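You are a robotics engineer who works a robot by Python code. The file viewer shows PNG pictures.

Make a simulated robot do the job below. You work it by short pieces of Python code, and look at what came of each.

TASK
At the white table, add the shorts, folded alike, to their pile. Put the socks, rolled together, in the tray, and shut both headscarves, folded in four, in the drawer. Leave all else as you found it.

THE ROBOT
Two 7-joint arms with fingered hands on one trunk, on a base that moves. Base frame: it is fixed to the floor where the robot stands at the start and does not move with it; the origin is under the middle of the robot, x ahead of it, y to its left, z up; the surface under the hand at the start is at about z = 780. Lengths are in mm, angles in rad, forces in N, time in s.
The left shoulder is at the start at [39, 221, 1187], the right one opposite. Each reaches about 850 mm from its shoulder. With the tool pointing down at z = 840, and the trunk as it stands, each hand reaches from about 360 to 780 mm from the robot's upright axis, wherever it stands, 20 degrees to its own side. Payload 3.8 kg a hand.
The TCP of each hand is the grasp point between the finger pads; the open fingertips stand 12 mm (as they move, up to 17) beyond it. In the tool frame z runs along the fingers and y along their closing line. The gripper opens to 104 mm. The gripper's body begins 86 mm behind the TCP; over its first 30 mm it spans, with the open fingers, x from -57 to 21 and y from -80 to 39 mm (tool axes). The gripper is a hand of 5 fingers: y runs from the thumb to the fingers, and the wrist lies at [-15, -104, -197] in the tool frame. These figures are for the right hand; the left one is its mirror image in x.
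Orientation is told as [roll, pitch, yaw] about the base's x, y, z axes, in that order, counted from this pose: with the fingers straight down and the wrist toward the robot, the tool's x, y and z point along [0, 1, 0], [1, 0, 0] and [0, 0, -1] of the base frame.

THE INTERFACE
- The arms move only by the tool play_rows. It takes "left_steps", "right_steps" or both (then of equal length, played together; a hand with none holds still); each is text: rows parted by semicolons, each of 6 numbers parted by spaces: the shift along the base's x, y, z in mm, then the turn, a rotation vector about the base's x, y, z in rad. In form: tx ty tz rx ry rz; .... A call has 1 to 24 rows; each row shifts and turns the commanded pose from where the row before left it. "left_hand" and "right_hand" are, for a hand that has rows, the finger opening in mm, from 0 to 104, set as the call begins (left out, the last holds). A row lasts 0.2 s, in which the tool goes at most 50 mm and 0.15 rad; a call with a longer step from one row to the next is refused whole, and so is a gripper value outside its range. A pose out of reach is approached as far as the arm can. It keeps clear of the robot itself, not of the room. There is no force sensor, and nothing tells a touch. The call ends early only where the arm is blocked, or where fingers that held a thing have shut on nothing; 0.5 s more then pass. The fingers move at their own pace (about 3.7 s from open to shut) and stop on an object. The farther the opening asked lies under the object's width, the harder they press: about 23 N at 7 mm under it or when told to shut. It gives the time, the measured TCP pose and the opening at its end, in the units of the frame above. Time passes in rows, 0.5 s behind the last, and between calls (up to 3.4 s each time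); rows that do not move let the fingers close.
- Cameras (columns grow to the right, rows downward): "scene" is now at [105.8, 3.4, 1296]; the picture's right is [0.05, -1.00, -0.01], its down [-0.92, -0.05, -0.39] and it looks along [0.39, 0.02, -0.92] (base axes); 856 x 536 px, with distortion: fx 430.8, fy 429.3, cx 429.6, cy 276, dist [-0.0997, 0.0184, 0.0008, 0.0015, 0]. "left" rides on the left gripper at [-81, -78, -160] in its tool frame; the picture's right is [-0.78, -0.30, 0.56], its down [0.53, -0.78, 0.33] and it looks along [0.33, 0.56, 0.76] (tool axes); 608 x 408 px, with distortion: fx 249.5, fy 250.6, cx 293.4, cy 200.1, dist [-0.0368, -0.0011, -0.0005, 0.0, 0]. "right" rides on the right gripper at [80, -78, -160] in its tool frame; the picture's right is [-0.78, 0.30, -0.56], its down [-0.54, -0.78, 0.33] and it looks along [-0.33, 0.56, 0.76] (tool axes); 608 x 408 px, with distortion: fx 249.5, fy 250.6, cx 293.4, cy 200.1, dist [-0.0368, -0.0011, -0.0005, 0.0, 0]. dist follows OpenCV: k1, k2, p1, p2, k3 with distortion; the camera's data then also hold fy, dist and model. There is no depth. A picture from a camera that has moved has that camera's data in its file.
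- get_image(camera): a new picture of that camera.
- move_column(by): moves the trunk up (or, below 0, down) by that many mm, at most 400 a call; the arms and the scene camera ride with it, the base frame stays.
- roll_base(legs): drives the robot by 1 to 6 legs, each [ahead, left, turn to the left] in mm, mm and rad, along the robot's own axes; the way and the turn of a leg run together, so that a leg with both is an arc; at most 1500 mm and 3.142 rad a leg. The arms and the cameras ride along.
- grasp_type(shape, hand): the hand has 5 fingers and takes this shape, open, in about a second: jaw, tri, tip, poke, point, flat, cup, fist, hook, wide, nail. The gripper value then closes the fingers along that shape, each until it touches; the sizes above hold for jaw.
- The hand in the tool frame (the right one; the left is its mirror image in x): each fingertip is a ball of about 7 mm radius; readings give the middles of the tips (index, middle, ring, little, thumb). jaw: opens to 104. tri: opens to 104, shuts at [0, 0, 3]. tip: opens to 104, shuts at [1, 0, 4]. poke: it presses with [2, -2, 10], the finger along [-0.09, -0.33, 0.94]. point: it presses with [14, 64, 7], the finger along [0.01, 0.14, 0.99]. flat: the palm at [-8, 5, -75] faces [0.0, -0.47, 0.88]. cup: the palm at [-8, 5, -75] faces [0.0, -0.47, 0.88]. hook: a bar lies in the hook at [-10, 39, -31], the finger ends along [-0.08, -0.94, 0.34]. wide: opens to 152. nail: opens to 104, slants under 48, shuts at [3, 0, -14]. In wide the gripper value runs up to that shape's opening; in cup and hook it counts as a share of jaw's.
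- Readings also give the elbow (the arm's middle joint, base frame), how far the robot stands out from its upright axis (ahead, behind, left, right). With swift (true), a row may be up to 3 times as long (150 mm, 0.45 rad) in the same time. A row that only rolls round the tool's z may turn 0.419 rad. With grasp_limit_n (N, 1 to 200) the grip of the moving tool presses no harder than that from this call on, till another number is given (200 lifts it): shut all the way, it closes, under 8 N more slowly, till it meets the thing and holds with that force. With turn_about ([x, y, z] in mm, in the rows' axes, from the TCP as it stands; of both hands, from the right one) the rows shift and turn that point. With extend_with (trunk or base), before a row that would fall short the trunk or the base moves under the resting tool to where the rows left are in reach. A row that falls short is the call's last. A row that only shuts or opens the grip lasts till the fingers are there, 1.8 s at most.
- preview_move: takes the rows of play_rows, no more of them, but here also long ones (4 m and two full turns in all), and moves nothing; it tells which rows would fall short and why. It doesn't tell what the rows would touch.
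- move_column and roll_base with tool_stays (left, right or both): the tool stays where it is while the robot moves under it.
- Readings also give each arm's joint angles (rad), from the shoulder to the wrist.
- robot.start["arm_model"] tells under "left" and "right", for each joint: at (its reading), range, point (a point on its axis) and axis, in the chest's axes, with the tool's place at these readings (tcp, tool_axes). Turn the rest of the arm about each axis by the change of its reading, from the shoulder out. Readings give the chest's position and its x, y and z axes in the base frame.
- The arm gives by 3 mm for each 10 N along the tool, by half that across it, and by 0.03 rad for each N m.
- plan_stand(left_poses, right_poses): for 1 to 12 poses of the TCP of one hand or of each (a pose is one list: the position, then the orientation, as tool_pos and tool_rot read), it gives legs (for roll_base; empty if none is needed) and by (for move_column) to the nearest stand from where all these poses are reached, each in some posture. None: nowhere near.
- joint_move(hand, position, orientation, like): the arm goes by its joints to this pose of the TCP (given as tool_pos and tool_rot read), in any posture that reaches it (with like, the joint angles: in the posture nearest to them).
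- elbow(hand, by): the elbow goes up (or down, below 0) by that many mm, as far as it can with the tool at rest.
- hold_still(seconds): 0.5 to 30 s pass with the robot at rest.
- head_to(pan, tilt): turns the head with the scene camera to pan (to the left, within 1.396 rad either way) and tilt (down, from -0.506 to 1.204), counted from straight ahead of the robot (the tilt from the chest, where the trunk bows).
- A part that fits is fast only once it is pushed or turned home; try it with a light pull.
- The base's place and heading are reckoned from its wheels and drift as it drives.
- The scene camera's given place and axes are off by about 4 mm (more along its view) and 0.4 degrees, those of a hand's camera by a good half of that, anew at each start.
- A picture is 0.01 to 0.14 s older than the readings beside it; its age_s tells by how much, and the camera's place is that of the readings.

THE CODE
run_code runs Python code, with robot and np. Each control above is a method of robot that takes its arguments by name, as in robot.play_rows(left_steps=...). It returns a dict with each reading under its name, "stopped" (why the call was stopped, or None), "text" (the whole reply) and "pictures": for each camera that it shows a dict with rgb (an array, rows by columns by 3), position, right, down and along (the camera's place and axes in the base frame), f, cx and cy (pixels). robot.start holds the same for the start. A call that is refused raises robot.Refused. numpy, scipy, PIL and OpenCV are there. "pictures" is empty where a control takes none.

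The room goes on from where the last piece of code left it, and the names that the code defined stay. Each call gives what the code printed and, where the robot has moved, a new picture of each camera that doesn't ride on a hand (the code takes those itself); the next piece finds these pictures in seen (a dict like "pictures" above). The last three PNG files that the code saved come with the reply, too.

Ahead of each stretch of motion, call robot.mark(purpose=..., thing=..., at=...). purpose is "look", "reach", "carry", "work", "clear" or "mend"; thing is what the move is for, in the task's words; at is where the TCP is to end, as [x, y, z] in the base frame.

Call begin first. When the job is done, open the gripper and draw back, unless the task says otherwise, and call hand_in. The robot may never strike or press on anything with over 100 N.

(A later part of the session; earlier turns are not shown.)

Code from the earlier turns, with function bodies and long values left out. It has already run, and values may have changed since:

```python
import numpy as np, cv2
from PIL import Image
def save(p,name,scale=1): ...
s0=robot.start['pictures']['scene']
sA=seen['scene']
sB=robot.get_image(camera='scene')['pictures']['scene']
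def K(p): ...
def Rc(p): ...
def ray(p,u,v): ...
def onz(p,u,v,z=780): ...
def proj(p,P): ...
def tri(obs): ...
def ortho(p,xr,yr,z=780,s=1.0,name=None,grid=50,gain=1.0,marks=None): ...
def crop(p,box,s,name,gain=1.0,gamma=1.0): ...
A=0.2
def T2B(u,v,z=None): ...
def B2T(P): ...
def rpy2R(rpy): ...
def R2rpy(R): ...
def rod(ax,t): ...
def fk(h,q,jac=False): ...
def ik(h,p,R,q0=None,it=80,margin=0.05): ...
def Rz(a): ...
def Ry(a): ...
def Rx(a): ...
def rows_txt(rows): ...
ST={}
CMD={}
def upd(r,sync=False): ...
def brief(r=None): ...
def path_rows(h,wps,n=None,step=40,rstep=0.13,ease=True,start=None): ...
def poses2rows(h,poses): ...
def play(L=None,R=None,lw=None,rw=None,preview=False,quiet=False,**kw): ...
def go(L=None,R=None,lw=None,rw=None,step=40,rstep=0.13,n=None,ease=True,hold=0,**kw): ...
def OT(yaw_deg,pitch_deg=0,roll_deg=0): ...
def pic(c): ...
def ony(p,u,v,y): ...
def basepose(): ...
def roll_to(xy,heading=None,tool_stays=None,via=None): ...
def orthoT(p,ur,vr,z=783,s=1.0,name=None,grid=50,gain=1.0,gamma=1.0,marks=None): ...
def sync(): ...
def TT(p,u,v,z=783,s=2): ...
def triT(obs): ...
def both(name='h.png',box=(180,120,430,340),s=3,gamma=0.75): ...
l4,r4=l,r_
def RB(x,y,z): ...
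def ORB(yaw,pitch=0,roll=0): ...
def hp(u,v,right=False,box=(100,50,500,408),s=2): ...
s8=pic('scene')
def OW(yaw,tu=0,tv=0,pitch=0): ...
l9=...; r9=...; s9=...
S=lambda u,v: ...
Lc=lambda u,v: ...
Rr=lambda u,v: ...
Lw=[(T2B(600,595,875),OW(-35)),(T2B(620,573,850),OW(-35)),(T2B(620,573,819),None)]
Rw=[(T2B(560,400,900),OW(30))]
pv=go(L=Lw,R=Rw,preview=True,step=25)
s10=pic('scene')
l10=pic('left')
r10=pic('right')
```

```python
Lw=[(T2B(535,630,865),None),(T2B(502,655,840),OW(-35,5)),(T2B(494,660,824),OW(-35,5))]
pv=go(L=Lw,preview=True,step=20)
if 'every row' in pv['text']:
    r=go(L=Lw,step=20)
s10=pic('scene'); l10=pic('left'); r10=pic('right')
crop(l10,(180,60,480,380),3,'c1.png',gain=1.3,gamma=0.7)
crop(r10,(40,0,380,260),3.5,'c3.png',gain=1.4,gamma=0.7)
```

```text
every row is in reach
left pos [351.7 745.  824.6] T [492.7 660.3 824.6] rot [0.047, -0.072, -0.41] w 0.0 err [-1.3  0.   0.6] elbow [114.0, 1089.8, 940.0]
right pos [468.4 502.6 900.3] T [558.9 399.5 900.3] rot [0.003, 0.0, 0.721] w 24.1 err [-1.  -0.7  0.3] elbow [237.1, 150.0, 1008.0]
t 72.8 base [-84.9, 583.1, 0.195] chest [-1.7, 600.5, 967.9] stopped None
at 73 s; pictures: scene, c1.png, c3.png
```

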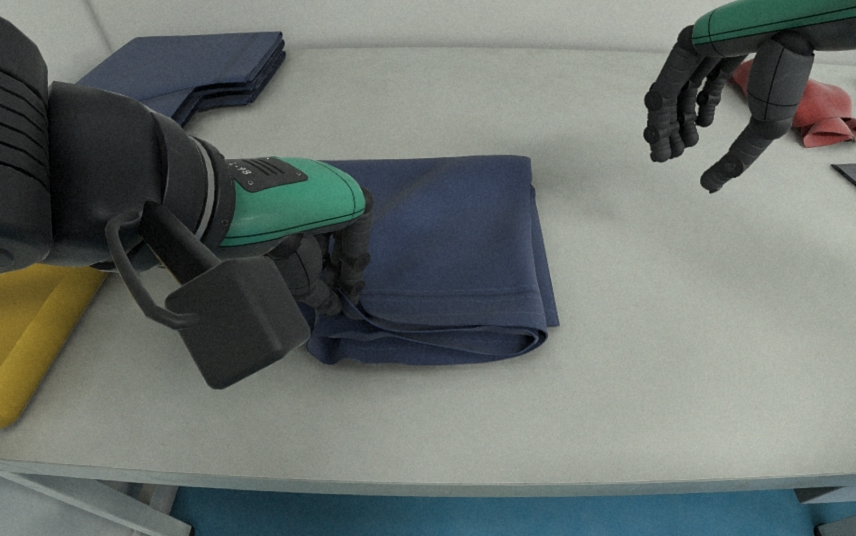

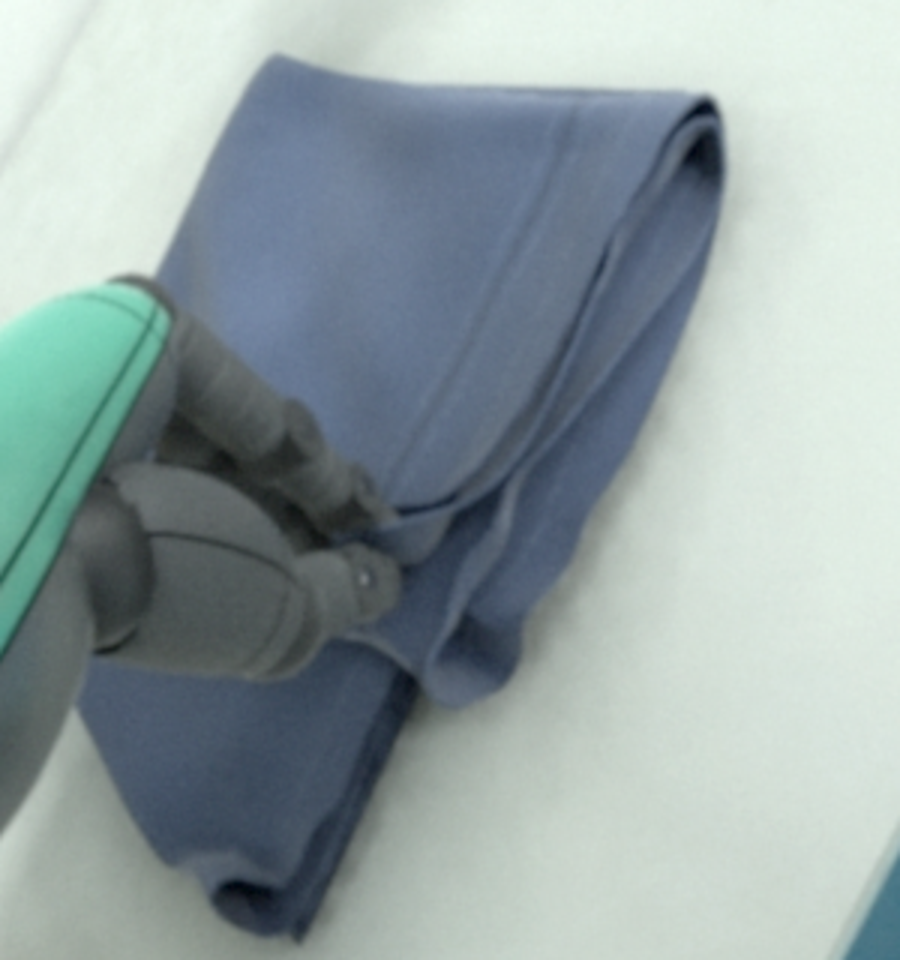

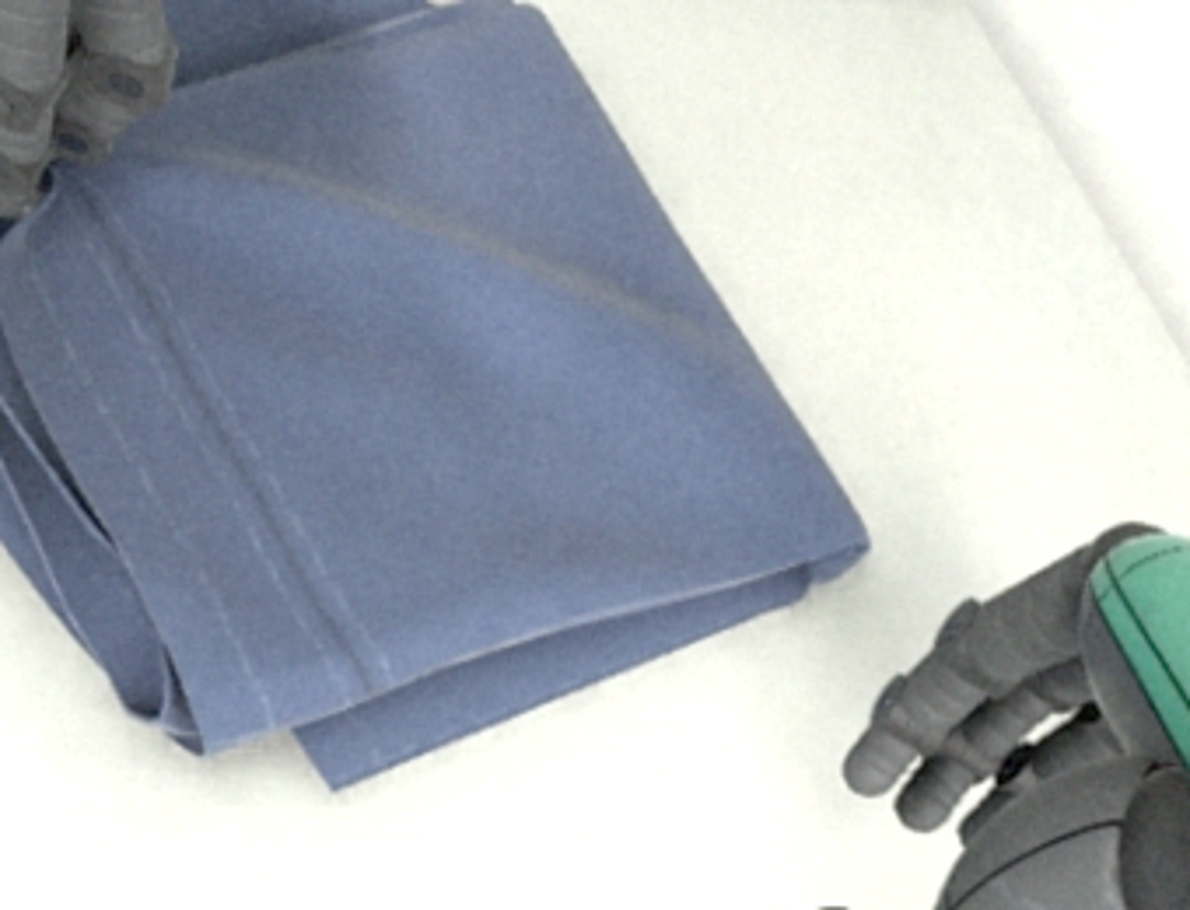

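```python
r=go(L=[(CMD['left'][0],None)],lw=24,n=1,quiet=True)
robot.mark(purpose='reach',thing='shorts',at=list(T2B(690,700,800)))
r=go(L=[(T2B(474,676,822),OW(-35,0)),(T2B(472,682,850),None),(T2B(640,730,900),OW(-40))],R=[(T2B(640,450,900),OW(15))],step=25)
s11=pic('scene'); l11=pic('left'); r11=pic('right')
a=orthoT(s11,(420,800),(430,830),z=800,s=2,gamma=0.7); b=orthoT(l11,(420,800),(430,830),z=800,s=2,gamma=0.7)
Image.fromarray(np.hstack([a,b])).save('o.png')
a=orthoT(s8,(700,1150),(780,1230),z=820,s=1.8,gamma=0.7); b=orthoT(sB,(700,1150),(780,1230),z=820,s=1.8,gamma=0.7)
Image.fromarray(np.hstack([a,b])).save('o2.png')
print('pile top farL',triT([(s8,137,36),(sB,446/2,543/2)]),'farR',triT([(s8,281,31),(sB,578/2,561/2)]),'nearL',triT([(s8,37,116),(sB,304/2,625/2)]))
```

```text
left pos [480.9 843.4 900.5] T [638.9 731.  900.5] rot [0.002, -0.003, -0.499] w 25.9 err [-1.3  0.8  0.5] elbow [146.0, 1072.9, 960.0]
right pos [535.9 568.3 900. ] T [638.1 450.5 900. ] rot [0.002, 0.003, 0.464] w 24.1 err [-1.9  0.1  0. ] elbow [299.0, 219.9, 1043.0]
t 76.8 base [-84.9, 583.2, 0.195] chest [-1.5, 600.8, 967.1] stopped None
pile top farL (array([1053.9, 1095.7,  830.3]), array([0.1, 0.1])) farR (array([1068.2,  845.2,  820.3]), array([0.2, 0.2])) nearL (array([ 786.4, 1104.2,  825.8]), array([1.2, 1.2]))
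at 77 s; pictures: scene, o.png, o2.png
```

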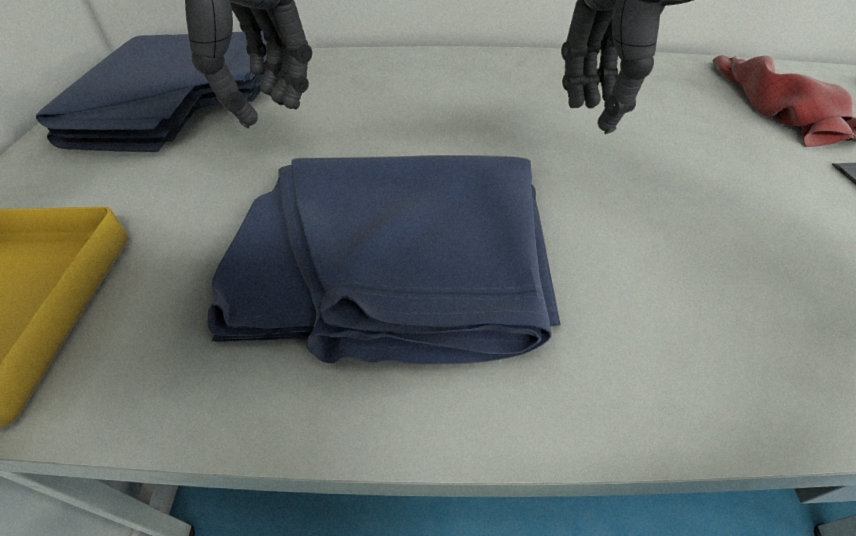

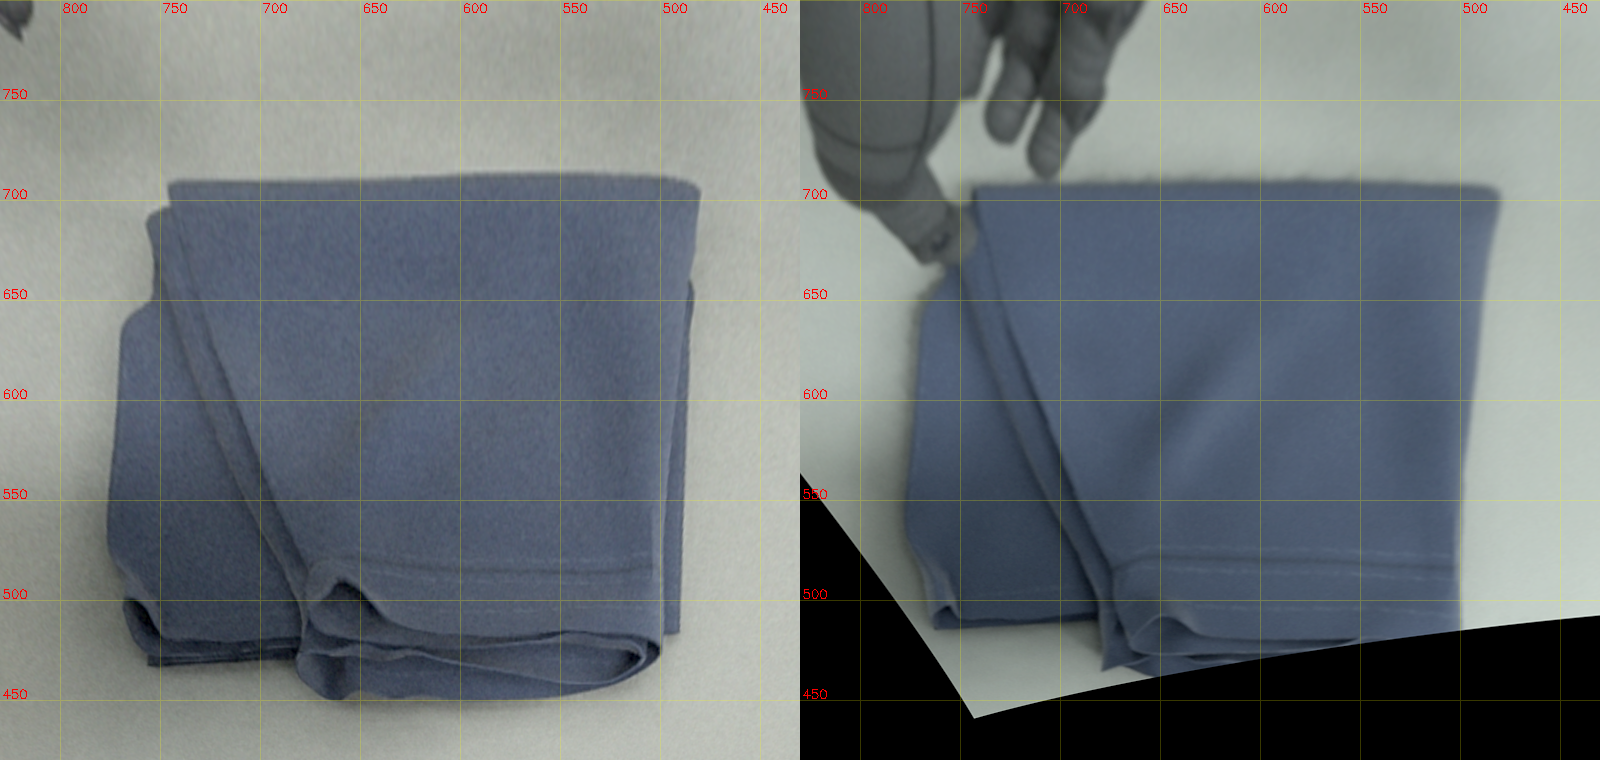

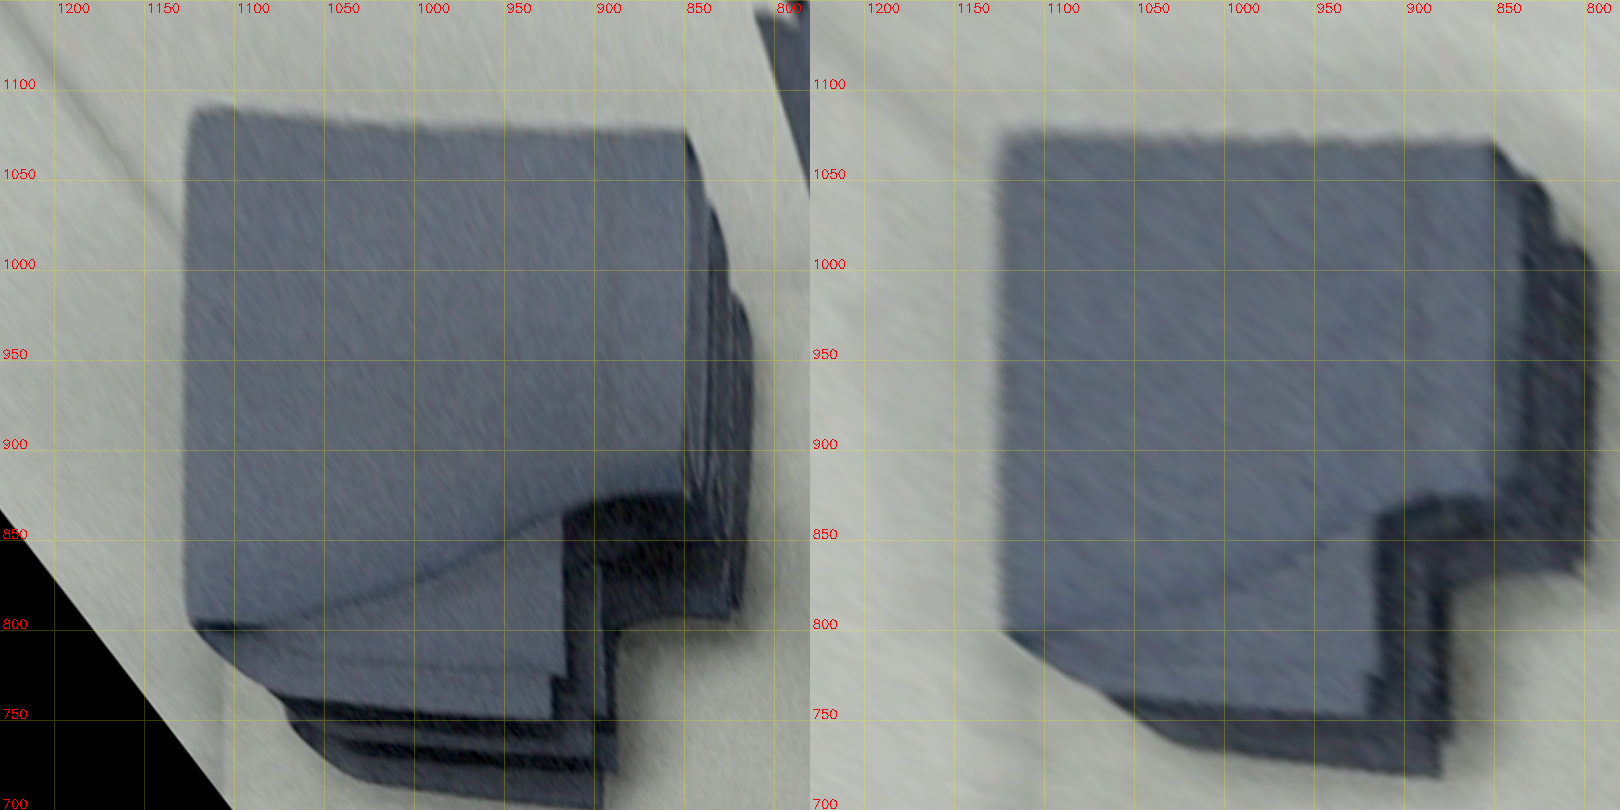

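```python
print('wall floor',B2T(onz(s0,54.3,306.4,0)).round(0),B2T(onz(s0,37.4,401.4,0)).round(0))
print('wall floor r',B2T(onz(r4,240/1.5,165/1.5,0)).round(0),B2T(onz(r4,305/1.5,222/1.5,0)).round(0))
print('wall corner',triT([(s8,107,50),(sB,432/2,540/2)]))
print('far wall sign',triT([(sB,634/2+25,389/2),(sA,180/2,70/2)]))
print('table far', TT(s8,400,47,780,1),TT(s8,600,49,780,1),'left edge',TT(s8,0,155,780,1),TT(s8,30,125,780,1))
def chest_pose(bu,bv,hd,cx=85,cz=968,tilt=0.40):
    Rb=Rz(A+np.radians(hd)); return T2B(bu,bv,0)+Rb@np.array([cx,0,cz]), Rb@Ry(tilt)
def reach(h,pT,R,bu,bv,hd,q0=None,**kw):
    c,Rch=chest_pose(bu,bv,hd,**kw); p=Rch.T@(T2B(*pT)-c)
    q,e,pts=ik(h,p,Rch.T@R,q0=ST[h+'_joint angles'] if q0 is None else q0,margin=0.03)
    W=B2T(pts@Rch.T+c); return q,e,W
for bu,bv,hd in [(165,770,35),(165,800,35),(165,800,28),(165,760,45),(165,830,25)]:
    print(bu,bv,hd)
    for h,pT,R in [('right',(1021,1085,850),OW(75,15,10)),('left',(851,1085,850),OW(35,10,0))]:
        q,e,W=reach(h,pT,R,bu,bv,hd); print('  ',h,round(e,1),q.round(2),'sh',W[1].round(0),'el',W[3].round(0),'wr',W[5].round(0),round(np.linalg.norm(W[5]-W[1])))
```

```text
wall floor [ 734. 1206.    0.] [ 410. 1206.    0.]
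wall floor r [  15. 1242.    0.] [ 273. 1223.    0.]
wall corner (array([1142.1, 1230.6,  781.4]), array([1.3, 1.3]))
far wall sign (array([ 750.3,  415.9, 1180.7]), array([0.9, 0.9]))
table far [1093.  646.  780.] [1099.  285.  780.] left edge [ 772. 1188.  780.] [ 853. 1196.  780.]
165 770 35
   right 28.8 [ 2.03  0.44 -1.52  0.56  1.97 -0.84 -0.82] sh [392. 659. 953.] el [645. 805. 979.] wr [ 944.  939. 1003.] 622
   left 0.1 [ 2.03 -0.14 -1.39  0.83  0.88 -1.23  1.07] sh [ 138. 1021.  953.] el [ 411. 1126.  975.] wr [ 724. 1037. 1028.] 591
165 800 35
   right 7.9 [ 2.06  0.24 -1.44  0.1   2.05 -0.98 -1.09] sh [392. 689. 953.] el [663. 796. 980.] wr [ 955.  944. 1013.] 622
   left 0.1 [ 2.04 -0.19 -1.4   0.83  0.87 -1.25  1.12] sh [ 138. 1051.  953.] el [ 416. 1142.  977.] wr [ 724. 1037. 1028.] 591
165 800 28
   right 274.7 [ 2.08 -0.09 -1.31  0.06  2.03 -1.04 -1.27] sh [376. 662. 953.] el [582. 867. 995.] wr [ 840. 1068. 1033.] 621
   left 0.0 [ 2.02  0.06 -1.4   1.09  0.84 -1.34  1.21] sh [ 169. 1052.  953.] el [ 433. 1180.  971.] wr [ 724. 1037. 1028.] 561
165 760 45
   right 0.1 [ 2.08  0.61 -1.57  0.49  2.03 -0.9  -0.89] sh [407. 690. 953.] el [688. 770. 981.] wr [ 963.  947. 1017.] 616
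   left 25.9 [ 2.17 -0.37 -1.68  0.63  1.23 -1.01  1.04] sh [  95. 1002.  953.] el [ 373. 1092.  983.] wr [ 697. 1048. 1022.] 608
165 830 25
   right 163.3 [ 2.03  0.13 -1.37  0.32  1.98 -0.95 -1.07] sh [369. 681. 953.] el [603. 854. 992.] wr [ 888. 1015. 1025.] 621
   left 0.3 [ 2.01  0.1  -1.4   1.18  0.82 -1.4   1.28] sh [ 182. 1082.  953.] el [ 447. 1206.  970.] wr [ 724. 1037. 1028.] 549
at 77 s; pictures: none, as the robot has not moved
```

```python
def sim(h,wps,stand,q0,start,step=40,show=True,**kw):
    n=path_rows(h,wps,None,step,start=start); P=path_rows(h,wps,n,step,start=start); q=np.array(q0); out=[]
    for p,R in P:
        q,e,W=reach(h,B2T(p),R,*stand,q0=q,**kw); out.append((q,e,W))
    if show:
        for (p,R),(q_,e,W) in list(zip(P,out))[::max(1,len(P)//4)]+[(P[-1],out[-1])]:
            print('  ',h,B2T(p).round(0),'e',round(e,1),q_.round(2),'el',W[3].round(0),'d',round(np.linalg.norm(W[5]-W[1])))
    return q,P[-1]
def ride(pose,s0_,s1_):
    p,R=pose; D=Rz(np.radians(s1_[2]-s0_[2])); return (T2B(s1_[0],s1_[1],0)+D@(p-T2B(s0_[0],s0_[1],0)),D@R)
S0=(32.6,588.4,-0.3); S1=(178,775,31)
def pair(cu,cv,ang,z,gap=165):
    d=np.array([-np.sin(np.radians(ang)),np.cos(np.radians(ang))])*gap/2
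    return T2B(cu+d[0],cv+d[1],z),T2B(cu-d[0],cv-d[1],z)
l_,r_=pair(620,470,45,1080)
for h,w1,w2 in [('left',[(T2B(690,712,795),OW(-35)),(T2B(600,712,950),OW(-35,10)),(l_,OW(-5,25))],[(T2B(841,865,1078),OW(35,22)),(T2B(841,1085,860),OW(50,5))]),
                ('right',[(T2B(690,547,795),OW(10)),(T2B(600,547,950),OW(10,10)),(r_,OW(40,25))],[(T2B(1006,865,1078),OW(75,25)),(T2B(1006,1085,860),OW(75,25,15))])]:
    q,last=sim(h,w1,S0,ST[h+'_joint angles'],CMD[h])
    st=ride(last,S0,S1); q_,e,W=reach(h,B2T(st[0]),st[1],*S1,q0=q); print(' after ride',B2T(st[0]).round(0),W[3].round(0))
    q,last=sim(h,w2,S1,q,st)
```

```text
left [648. 727. 883.] e 0.0 [ 1.92  0.9  -1.14  1.77  1.5  -1.32  0.18] el [ 360. 1019.  955.] d 440
   left [683. 712. 807.] e 0.0 [ 1.82  0.84 -1.23  1.71  1.33 -1.17  0.26] el [ 372. 1006.  929.] d 452
   left [627. 712. 904.] e 0.0 [ 1.95  0.95 -1.13  1.96  1.37 -1.3   0.38] el [ 349. 1030.  961.] d 396
   left [590. 664. 984.] e 0.0 [ 2.13  0.83 -1.1   2.05  1.28 -1.46  0.71] el [ 369. 1004. 1000.] d 373
   left [ 571.  574. 1048.] e 0.0 [ 2.34  0.47 -1.17  1.94  1.1  -1.7   1.13] el [ 407.  914. 1062.] d 401
   left [ 562.  528. 1080.] e 0.0 [ 2.45  0.27 -1.2   1.8   1.04 -1.8   1.28] el [ 408.  858. 1095.] d 433
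 after ride [ 661.  999. 1080.] [ 358. 1200. 1095.]
   left [ 677.  987. 1080.] e 0.0 [ 2.45  0.21 -1.22  1.73  1.02 -1.79  1.29] el [ 368. 1188. 1096.] d 448
   left [ 768.  919. 1079.] e 0.1 [ 2.46 -0.13 -1.26  1.23  0.97 -1.65  1.33] el [ 415. 1097. 1095.] d 541
   left [ 841.  882. 1061.] e 11.3 [ 2.62 -0.37 -1.57  0.78  1.31 -1.36  1.37] el [ 416. 1020. 1110.] d 596
   left [841. 963. 981.] e 0.0 [ 2.47 -0.25 -1.63  0.88  1.27 -1.4   1.4 ] el [ 429. 1066. 1082.] d 586
   left [ 841. 1044.  900.] e 0.0 [ 2.33 -0.12 -1.72  0.93  1.26 -1.38  1.41] el [ 433. 1110. 1050.] d 581
   left [ 841. 1085.  860.] e 0.0 [ 2.27 -0.09 -1.76  0.89  1.26 -1.36  1.38] el [ 435. 1122. 1031.] d 585
   right [646. 462. 887.] e 0.0 [ 2.44  0.85 -1.74  1.85  1.46 -1.19  0.8 ] el [ 346.  165. 1044.] d 421
   right [684. 536. 807.] e 0.0 [ 2.3   0.58 -1.82  1.7   1.28 -1.09  1.04] el [ 401.  229. 1030.] d 455
   right [642. 547. 878.] e 0.0 [ 2.44  0.63 -1.76  1.88  1.28 -1.21  1.16] el [ 381.  217. 1063.] d 414
   right [612. 526. 970.] e 0.0 [ 2.59  0.74 -1.66  1.97  1.37 -1.27  1.03] el [ 345.  189. 1086.] d 393
   right [ 656.  450. 1043.] e 0.1 [ 2.58  0.91 -1.58  1.79  1.53 -1.12  0.37] el [ 317.  153. 1069.] d 434
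   right [ 678.  412. 1080.] e 0.0 [ 2.57  0.94 -1.52  1.63  1.68 -1.09 -0.  ] el [ 314.  148. 1064.] d 469
 after ride [ 822.  959. 1080.] [ 647.  545. 1064.]
   right [ 839.  950. 1080.] e 0.0 [ 2.56  0.93 -1.53  1.57  1.7  -1.11 -0.07] el [ 649.  547. 1064.] d 481
   right [ 945.  896. 1079.] e 0.1 [ 2.52  0.81 -1.53  1.11  1.77 -1.22 -0.53] el [ 657.  581. 1069.] d 559
   right [1006.  901. 1042.] e 0.1 [ 2.42  0.67 -1.53  0.8   1.8  -1.18 -0.77] el [ 668.  627. 1061.] d 595
   right [1006.  986.  958.] e 0.0 [ 2.24  0.63 -1.53  0.9   1.81 -0.92 -0.7 ] el [ 682.  646. 1021.] d 585
   right [1006. 1071.  874.] e 0.2 [ 2.05  0.46 -1.49  0.75  1.86 -0.7  -0.79] el [684. 700. 977.] d 598
   right [1006. 1085.  860.] e 0.1 [ 2.02  0.42 -1.47  0.7   1.88 -0.68 -0.84] el [682. 714. 969.] d 603
at 77 s; pictures: none, as the robot has not moved
```

```python
S0b=(75,690,9); S1=(178,775,31)
l_,r_=pair(760,545,62,1085)
for h,w1,w2 in [('left',[(T2B(690,712,795),OW(-35)),(T2B(620,712,950),OW(-35,10)),(T2B(640,690,1060),OW(-20,20)),(l_,OW(12,25,-8))],[(T2B(841,875,1078),OW(30,24)),(T2B(841,1085,860),OW(50,8))]),
                ('right',[(T2B(690,547,795),OW(10)),(T2B(620,547,950),OW(10,10)),(T2B(690,535,1060),OW(25,20)),(r_,OW(52,25,-8))],[(T2B(1006,875,1078),OW(75,25)),(T2B(1006,1085,860),OW(75,25,15))])]:
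    q,e,W=reach(h,B2T(CMD[h][0]),CMD[h][1],*S0b); print('start el',W[3].round(0))
    q,last=sim(h,w1,S0b,q,CMD[h])
    st=ride(last,S0b,S1); q_,e,W=reach(h,B2T(st[0]),st[1],*S1,q0=q); print(' after ride',B2T(st[0]).round(0),W[3].round(0))
    q,last=sim(h,w2,S1,q,st)
```

```text
start el [ 414. 1073.  977.]
   left [648. 727. 883.] e 0.0 [ 2.    0.45 -1.24  1.71  1.38 -1.32  0.43] el [ 416. 1070.  970.] d 452
   left [667. 712. 846.] e 0.0 [ 1.96  0.42 -1.31  1.72  1.22 -1.24  0.54] el [ 422. 1062.  957.] d 450
   left [627. 704. 989.] e 0.0 [ 2.2   0.4  -1.18  1.82  1.23 -1.42  0.72] el [ 413. 1058. 1026.] d 428
   left [ 661.  642. 1071.] e 0.0 [ 2.39  0.11 -1.22  1.52  1.03 -1.54  1.13] el [ 421.  972. 1081.] d 491
   left [ 687.  584. 1085.] e 0.0 [ 2.45 -0.16 -1.26  1.21  0.93 -1.58  1.4 ] el [ 417.  894. 1092.] d 544
 after ride [ 785.  906. 1085.] [ 418. 1092. 1092.]
   left [ 801.  897. 1083.] e 0.0 [ 2.46 -0.22 -1.26  1.1   0.93 -1.53  1.36] el [ 423. 1074. 1091.] d 560
   left [ 841.  894. 1058.] e 0.0 [ 2.43 -0.36 -1.28  0.82  0.94 -1.44  1.26] el [ 434. 1036. 1077.] d 593
   left [ 841.  945. 1005.] e 0.0 [ 2.33 -0.24 -1.34  0.96  0.93 -1.48  1.33] el [ 439. 1077. 1055.] d 578
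   left [841. 996. 952.] e 0.0 [ 2.23 -0.14 -1.39  1.02  0.92 -1.5   1.37] el [ 439. 1108. 1032.] d 570
   left [ 841. 1047.  900.] e 0.0 [ 2.15 -0.07 -1.43  1.02  0.92 -1.49  1.38] el [ 438. 1130. 1009.] d 570
   left [ 841. 1085.  860.] e 0.0 [ 2.09 -0.04 -1.46  0.98  0.91 -1.47  1.38] el [ 436. 1141.  991.] d 575
   left [ 841. 1085.  860.] e 0.0 [ 2.09 -0.04 -1.46  0.98  0.91 -1.47  1.38] el [ 436. 1141.  991.] d 575
start el [312. 210. 973.]
   right [646. 462. 887.] e 0.0 [ 2.55  1.5  -1.74  2.14  1.48 -1.34  0.57] el [319. 212. 976.] d 352
   right [682. 547. 812.] e 0.0 [ 2.4   1.23 -1.87  2.13  1.21 -1.18  0.97] el [387. 247. 996.] d 354
   right [620. 547. 949.] e 0.0 [ 2.66  1.3  -1.67  2.29  1.39 -1.43  0.97] el [ 355.  233. 1017.] d 311
   right [ 708.  531. 1063.] e 0.0 [ 2.68  1.15 -1.6   1.84  1.52 -1.26  0.35] el [ 380.  257. 1048.] d 425
   right [ 833.  506. 1085.] e 0.0 [ 2.56  0.81 -1.58  1.12  1.73 -1.22 -0.51] el [ 443.  330. 1076.] d 557
   right [ 833.  506. 1085.] e 0.0 [ 2.56  0.81 -1.58  1.12  1.73 -1.22 -0.51] el [ 443.  330. 1076.] d 557
 after ride [ 949.  889. 1085.] [ 654.  579. 1076.]
   right [ 967.  884. 1083.] e 0.0 [ 2.54  0.77 -1.57  1.    1.76 -1.23 -0.6 ] el [ 656.  593. 1077.] d 572
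   right [1006.  897. 1055.] e 0.0 [ 2.45  0.63 -1.55  0.73  1.82 -1.21 -0.79] el [ 665.  635. 1070.] d 600
   right [1006.  947. 1003.] e 0.0 [ 2.34  0.65 -1.55  0.85  1.82 -1.05 -0.72] el [ 675.  637. 1044.] d 589
   right [1006.  997.  951.] e 0.0 [ 2.23  0.61 -1.55  0.88  1.83 -0.89 -0.71] el [ 682.  653. 1020.] d 586
   right [1006. 1047.  899.] e 0.1 [ 2.12  0.52 -1.53  0.82  1.85 -0.75 -0.75] el [685. 682. 993.] d 592
   right [1006. 1085.  860.] e 0.1 [ 2.03  0.42 -1.49  0.7   1.9  -0.67 -0.84] el [682. 714. 970.] d 603
   right [1006. 1085.  860.] e 0.1 [ 2.03  0.42 -1.49  0.7   1.9  -0.67 -0.84] el [682. 714. 970.] d 603
at 77 s; pictures: none, as the robot has not moved
```

```python
r=roll_to(T2B(75,690),heading=A+np.radians(9),tool_stays='both'); sync()
Lw=[(T2B(690,700,850),OT(-35,-7))]
Rw=[(T2B(686,540,850),OT(15,-7))]
pv=go(L=Lw,R=Rw,preview=True,step=30)
if 'every row' in pv['text']:
    r=go(L=Lw,R=Rw,lw=66,rw=66,step=30)
    s12=pic('scene'); l12,r12=both(box=(100,20,560,408),s=2)
    a=orthoT(l12,(560,780),(450,800),z=798,s=2.2,gamma=0.7,grid=25); b=orthoT(r12,(560,780),(450,800),z=798,s=2.2,gamma=0.7,grid=25)
    Image.fromarray(np.hstack([a,b])).save('o.png')
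```

```text
left pos [479.2 843.7 900.9] T [637.3 731.7 900.9] rot [0.005, -0.002, -0.496] w 25.9 err [-3.   1.1  0.9] elbow [187.1, 1134.1, 979.0]
right pos [535.9 569.2 900. ] T [638.3 451.4 900. ] rot [0.004, -0.002, 0.469] w 24.1 err [-1.9  1.   0. ] elbow [263.1, 268.0, 968.9]
t 79.7 base [-65.1, 688.4, 0.368] chest [14.0, 720.9, 967.3] stopped None
every row is in reach
left pos [537.5 823.8 849.7] T [690.4 700.6 849.7] rot [-0.002, 0.122, -0.412] w 64.8 err [ 0.3  0.7 -0.3] elbow [227.9, 1075.9, 972.1]
right pos [564.7 665.5 850.5] T [685.7 540.  850.5] rot [0.002, 0.12, 0.464] w 64.8 err [-0.3 -0.   0.5] elbow [341.0, 333.0, 1003.0]
t 81.9 base [-65.1, 688.5, 0.368] chest [14.1, 721.3, 967.2] stopped None
at 82 s; pictures: scene, h.png, o.png
```

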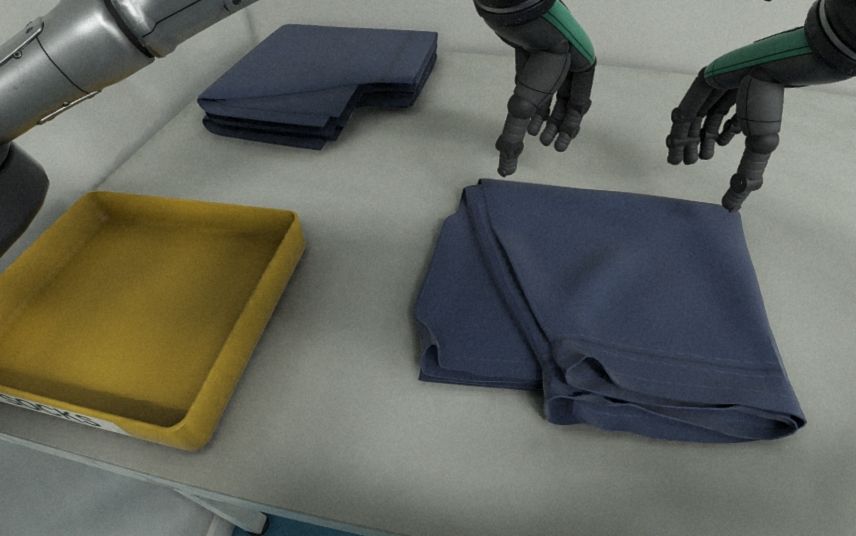

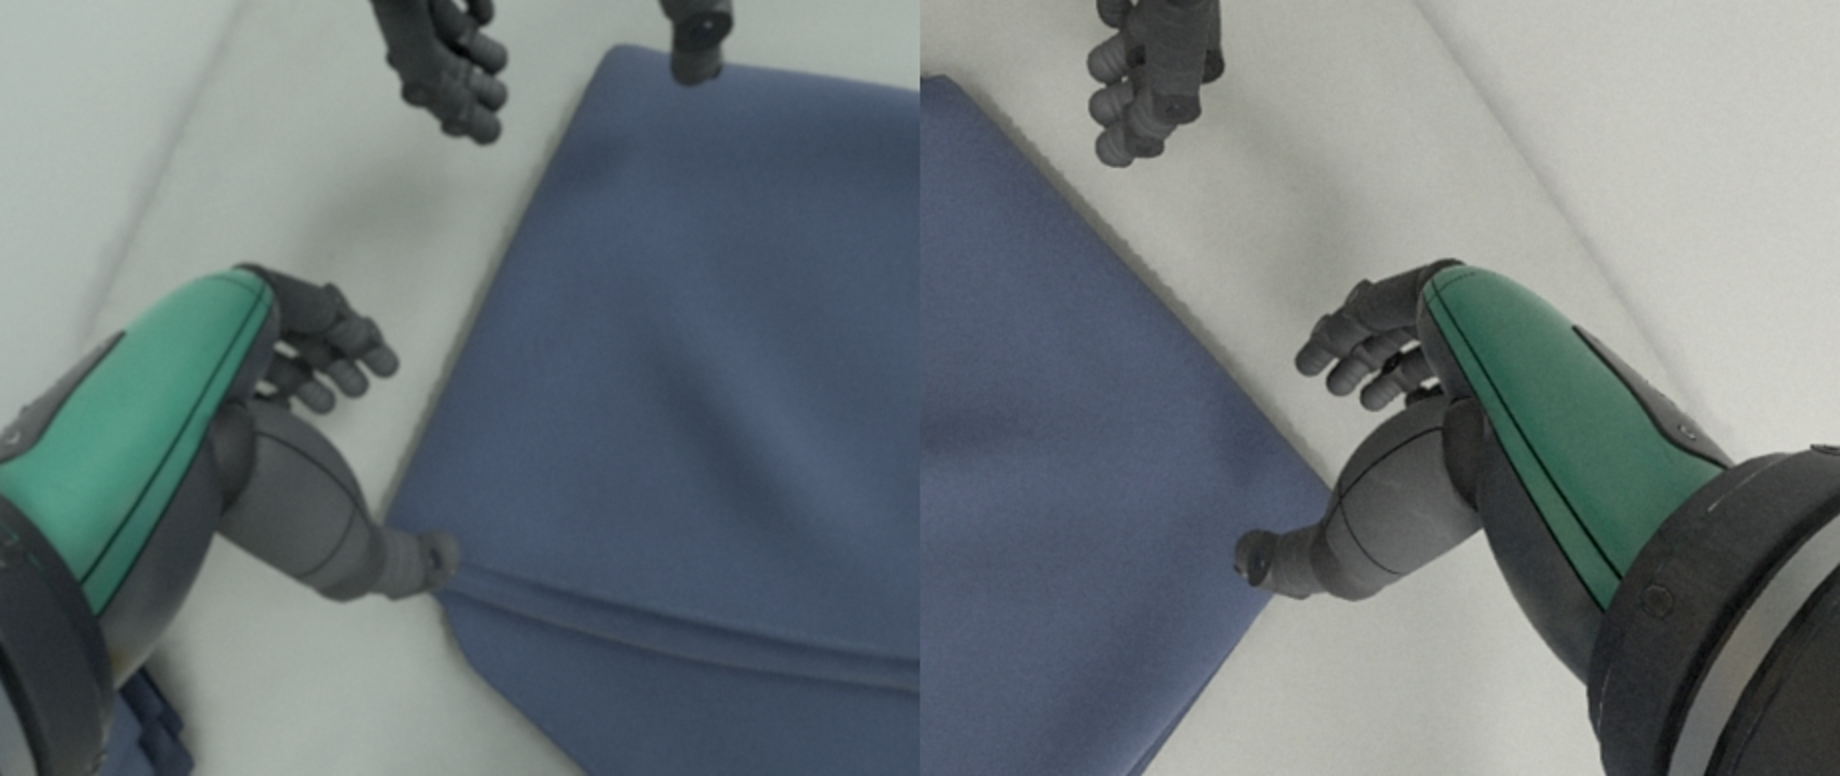

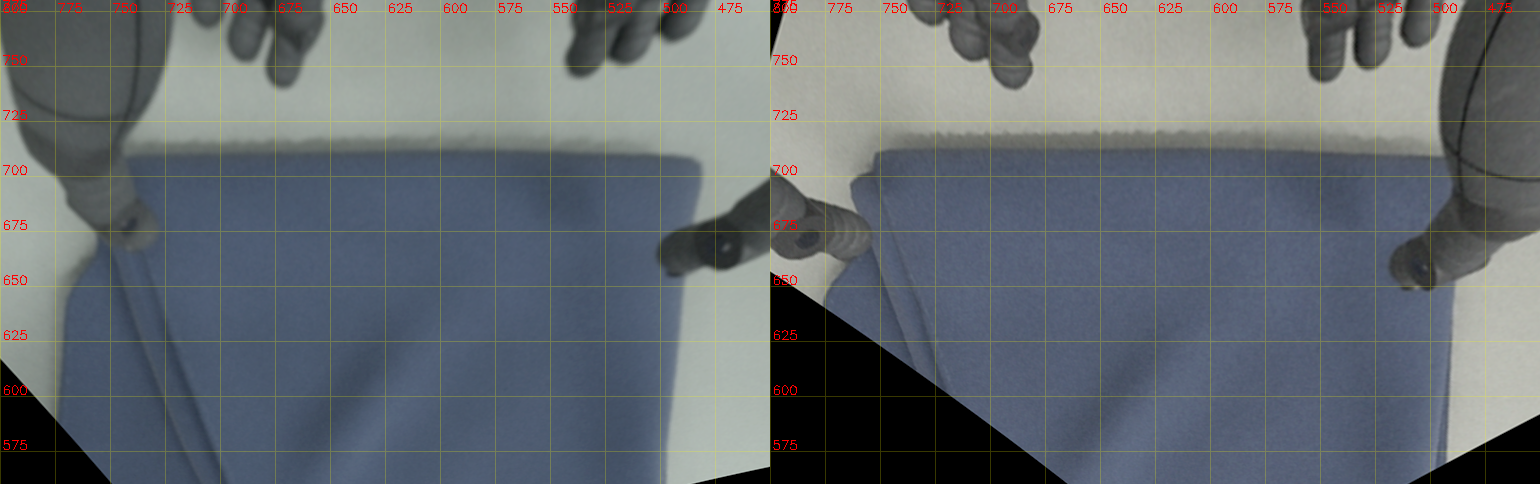

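```python
r=go(L=[(T2B(697,698,825),None),(T2B(697,698,791.5),None)],R=[(T2B(691,540,825),None),(T2B(691,540,793.5),None)],step=20)
if not r['stopped']:
    r=go(L=[(CMD['left'][0],None)],R=[(CMD['right'][0],None)],lw=0,rw=0,n=1,hold=10)
    print(ST['left_fingertips'],ST['right_fingertips'])
    robot.mark(purpose='carry',thing='shorts',at=list(T2B(925,1085,860)))
    r=go(L=[(T2B(692,700,830),None),(T2B(665,701,895),OW(-35,0))],R=[(T2B(686,538,830),None),(T2B(659,537,895),OW(15,0))],step=25)
    l,r_=both(box=(100,20,560,408),s=2)
```

```text
left pos [544.4 822.5 793.4] T [697.  697.9 793.4] rot [-0.002, 0.117, -0.412] w 64.8 err [-0.  -0.1  1.9] elbow [227.9, 1078.1, 948.1]
right pos [570.1 666.7 798.3] T [691.2 540.1 798.3] rot [0.002, 0.11, 0.464] w 64.8 err [0.2 0.2 4.8] elbow [340.0, 330.0, 994.2]
t 83.2 base [-65.1, 688.5, 0.368] chest [13.3, 721.6, 967.5] stopped None
left pos [544.  821.7 794.5] T [696.4 697.2 794.5] rot [-0.002, 0.12, -0.412] w 0.3 err [-0.4 -0.9  3. ] elbow [228.9, 1076.9, 947.9]
right pos [568.7 667.8 799.8] T [690.  541.5 799.8] rot [0.003, 0.117, 0.466] w 0.0 err [-1.2  1.3  6.3] elbow [342.0, 332.0, 995.0]
t 88.6 base [-65.1, 688.5, 0.368] chest [13.0, 721.4, 967.3] stopped None
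[[-7.0, 2.0, 4.5], [7.1, 0.8, 4.6], [28.6, 0.0, 1.1], [42.6, 40.1, -12.2], [-3.5, -17.6, 3.8]] [[5.6, 1.2, 2.8], [-9.8, 0.6, 5.5], [-28.6, 1.7, 1.4], [-42.7, 1.5, -11.9], [0.8, -20.2, 2.7]]
left pos [512.3 817.1 894. ] T [664.4 699.  894. ] rot [0.002, 0.002, -0.414] w 1.0 err [-0.2 -2.  -1. ] elbow [211.2, 1102.0, 985.0]
right pos [538.1 659.  895.8] T [658.3 539.  895.8] rot [-0.002, 0.0, 0.466] w 0.0 err [-1.1  1.8  0.8] elbow [318.0, 311.0, 1003.9]
t 90.4 base [-65.1, 688.5, 0.368] chest [14.1, 721.0, 967.4] stopped None
at 91 s; pictures: scene, h.png
```

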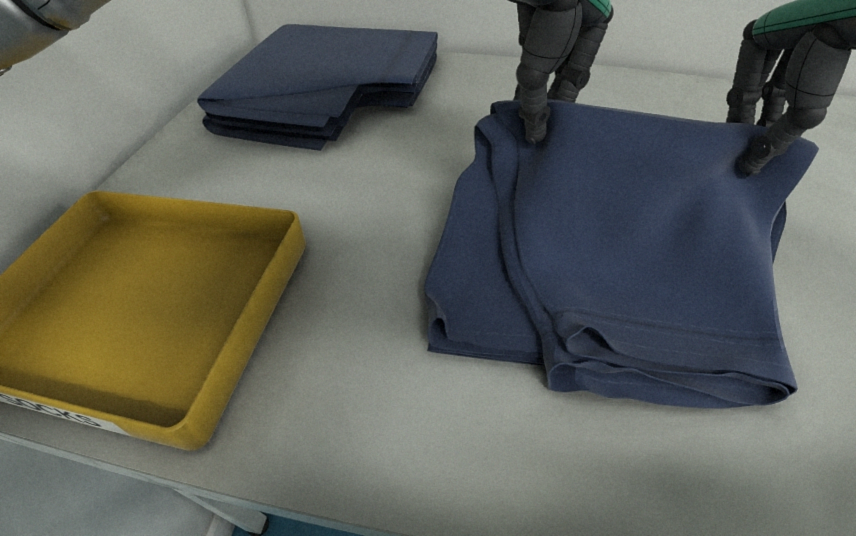

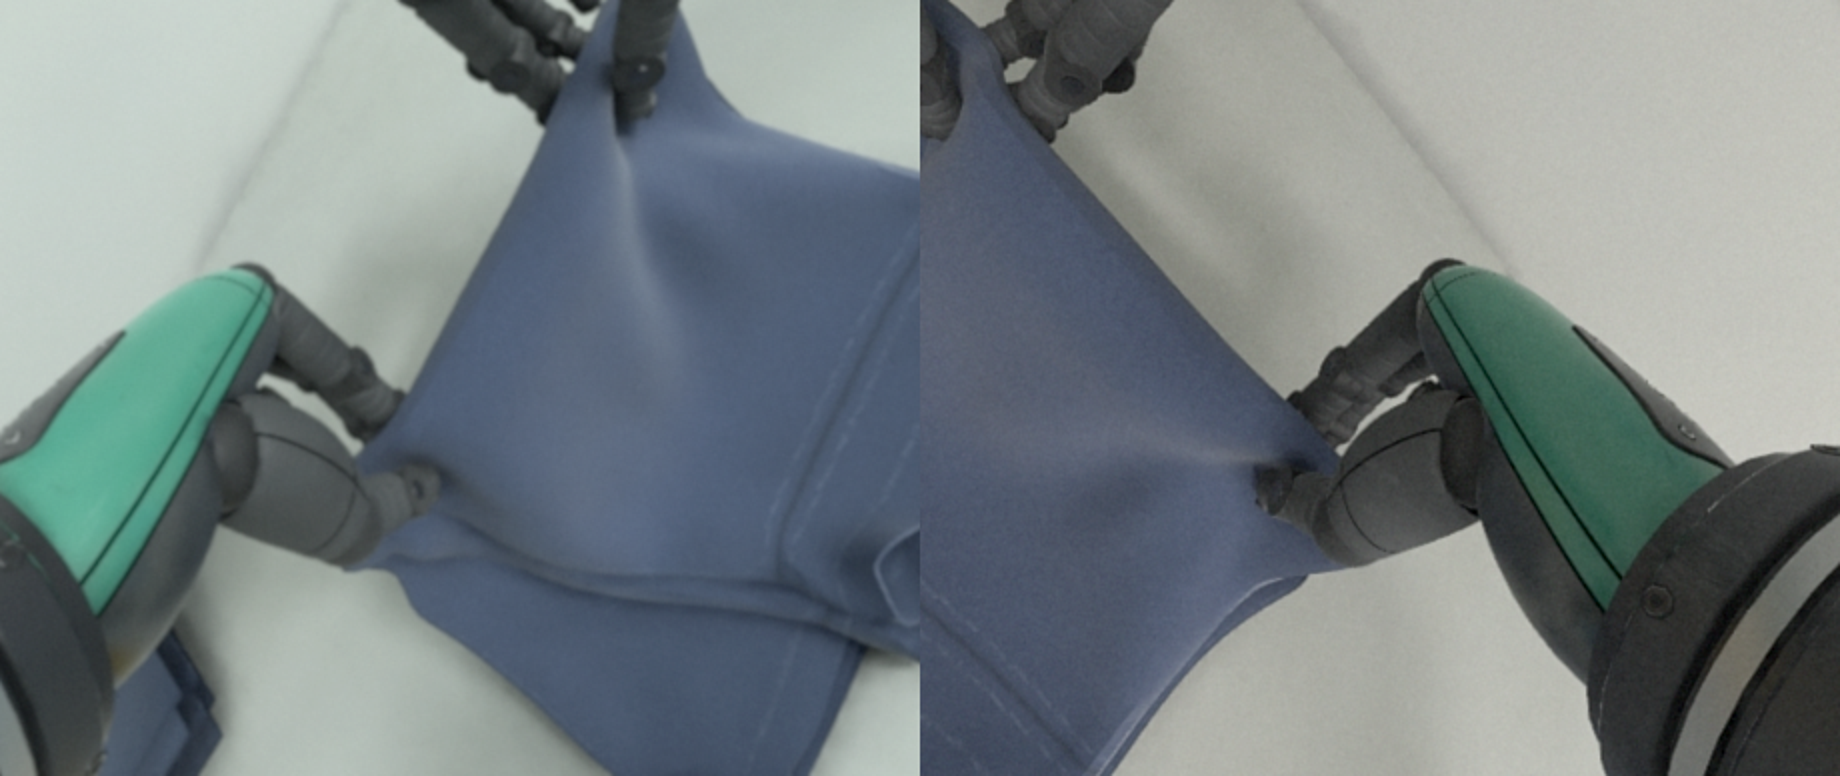

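```python
G=158
def pairwps(keys,nsub=4):
    """keys: (cu,cv,ang,z,(yawL,tuL,tvL),(yawR,tuR,tvR))"""
    Lw=[];Rw=[]
    for i,k in enumerate(keys):
        k=np.r_[k[:4],k[4],k[5]]
        ts=[1] if i==0 else np.linspace(0,1,nsub+1)[1:]
        for t in ts:
            c=k if i==0 else prev*(1-t)+k*t
            l_,r_=pair(c[0],c[1],c[2],c[3],G); Lw.append((l_,OW(*c[4:7]))); Rw.append((r_,OW(*c[7:10])))
        prev=k
    return Lw,Rw
def syncpath(keys,n,ease=True):
    Ks=np.array([np.r_[k[:4],k[4],k[5]] for k in keys],float)
    d=np.array([max(np.linalg.norm((Ks[i+1]-Ks[i])[[0,1,3]])+abs(Ks[i+1,2]-Ks[i,2])*1.4,1e-3) for i in range(len(Ks)-1)])
    s=np.r_[0,np.cumsum(d)]; w=np.ones(n)
    if ease: w[0]=w[-1]=0.4; w[1]=w[-2]=0.75
    ts=np.cumsum(w)/w.sum()*s[-1]; PL=[];PR=[]
    for t in ts:
        c=np.array([np.interp(t,s,Ks[:,j]) for j in range(10)])
        l_,r_=pair(c[0],c[1],c[2],c[3],G); PL.append((l_,OW(*c[4:7]))); PR.append((r_,OW(*c[7:10])))
    return PL,PR
keys=[(662,619,-2,895,(-35,0,0),(15,0,0)),(635,619,0,980,(-35,10,0),(15,10,0)),(650,612,8,1060,(-27,20,0),(21,20,0)),(760,545,62,1088,(12,25,-8),(58,25,-8))]
PL,PR=syncpath(keys,16)
pv=play(PL,PR,preview=True)
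if 'every row' in pv['text']:
    r=play(PL,PR)
    r=robot.head_to(pan=0.0,tilt=0.15); upd(r)
    l,r_=both(box=(0,0,608,408),s=1)
```

```text
every row is in reach
left pos [ 562.5  708.1 1086.9] T [ 692.   582.2 1086.9] rot [-0.225, -0.401, 0.431] w 0.0 err [ 1.7  0.5 -1.1] elbow [211.0, 951.9, 1117.1]
right pos [ 709.8  663.1 1089.8] T [ 827.4  508.9 1089.8] rot [-0.438, -0.121, 1.208] w 0.0 err [-2.5  0.5  1.8] elbow [376.0, 423.0, 1069.1]
t 94.2 base [-65.1, 688.5, 0.368] chest [14.0, 720.8, 968.3] stopped None
at 96 s; pictures: scene, h.png
```

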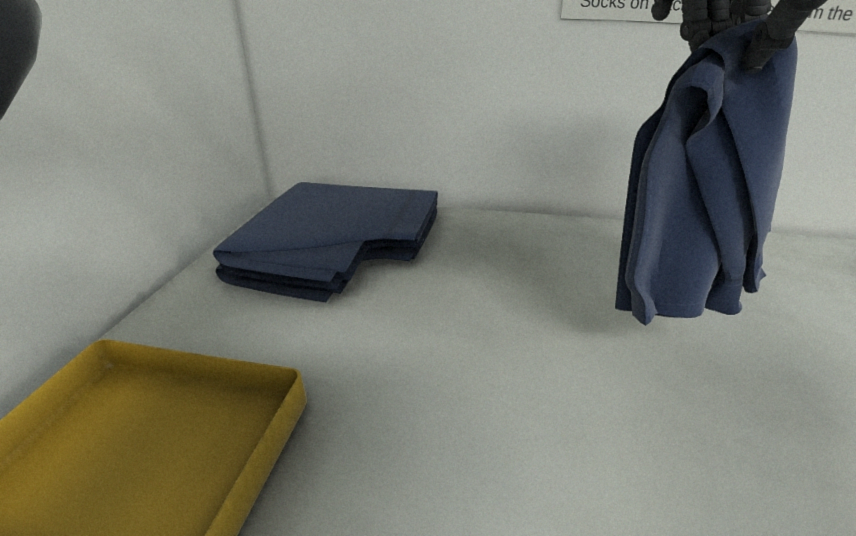

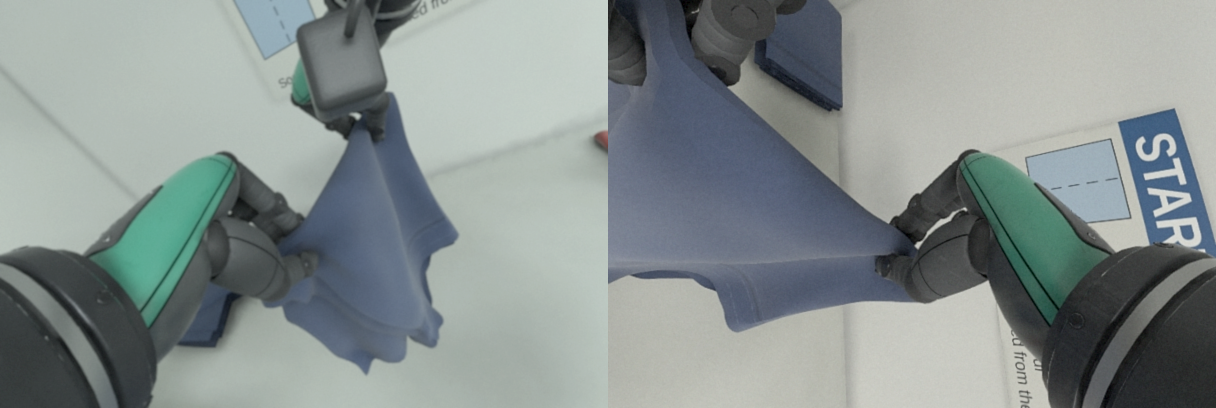

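```python
s13=pic('scene'); l13=pic('left'); r13=pic('right')
print(triT([(s13,645,324),(l13,366,373)]))
print(triT([(s13,765,277),(l13,457,237),(r13,122,330)]))
crop(s13,(590,0,830,340),3.5,'c1.png',gain=1.5,gamma=0.7)
crop(l13,(240,80,480,390),3.5,'c2.png',gain=1.1,gamma=0.9)
print(B2T(np.array(ST['left_elbow'])),ST['left_joint angles'],ST['right_joint angles'])
```

```text
(array([671.5, 596.8, 862.7]), array([1.1, 1.1]))
(array([829. , 423.7, 848.8]), array([18.1, 18. ,  4.8]))
[ 395.90738391  891.00614665 1117.1       ] [2.574, -0.164, -1.405, 1.148, 1.093, -1.471, 1.436] [2.496, 0.791, -1.436, 1.059, 1.709, -1.319, -0.632]
at 96 s; pictures: c1.png, c2.png
```

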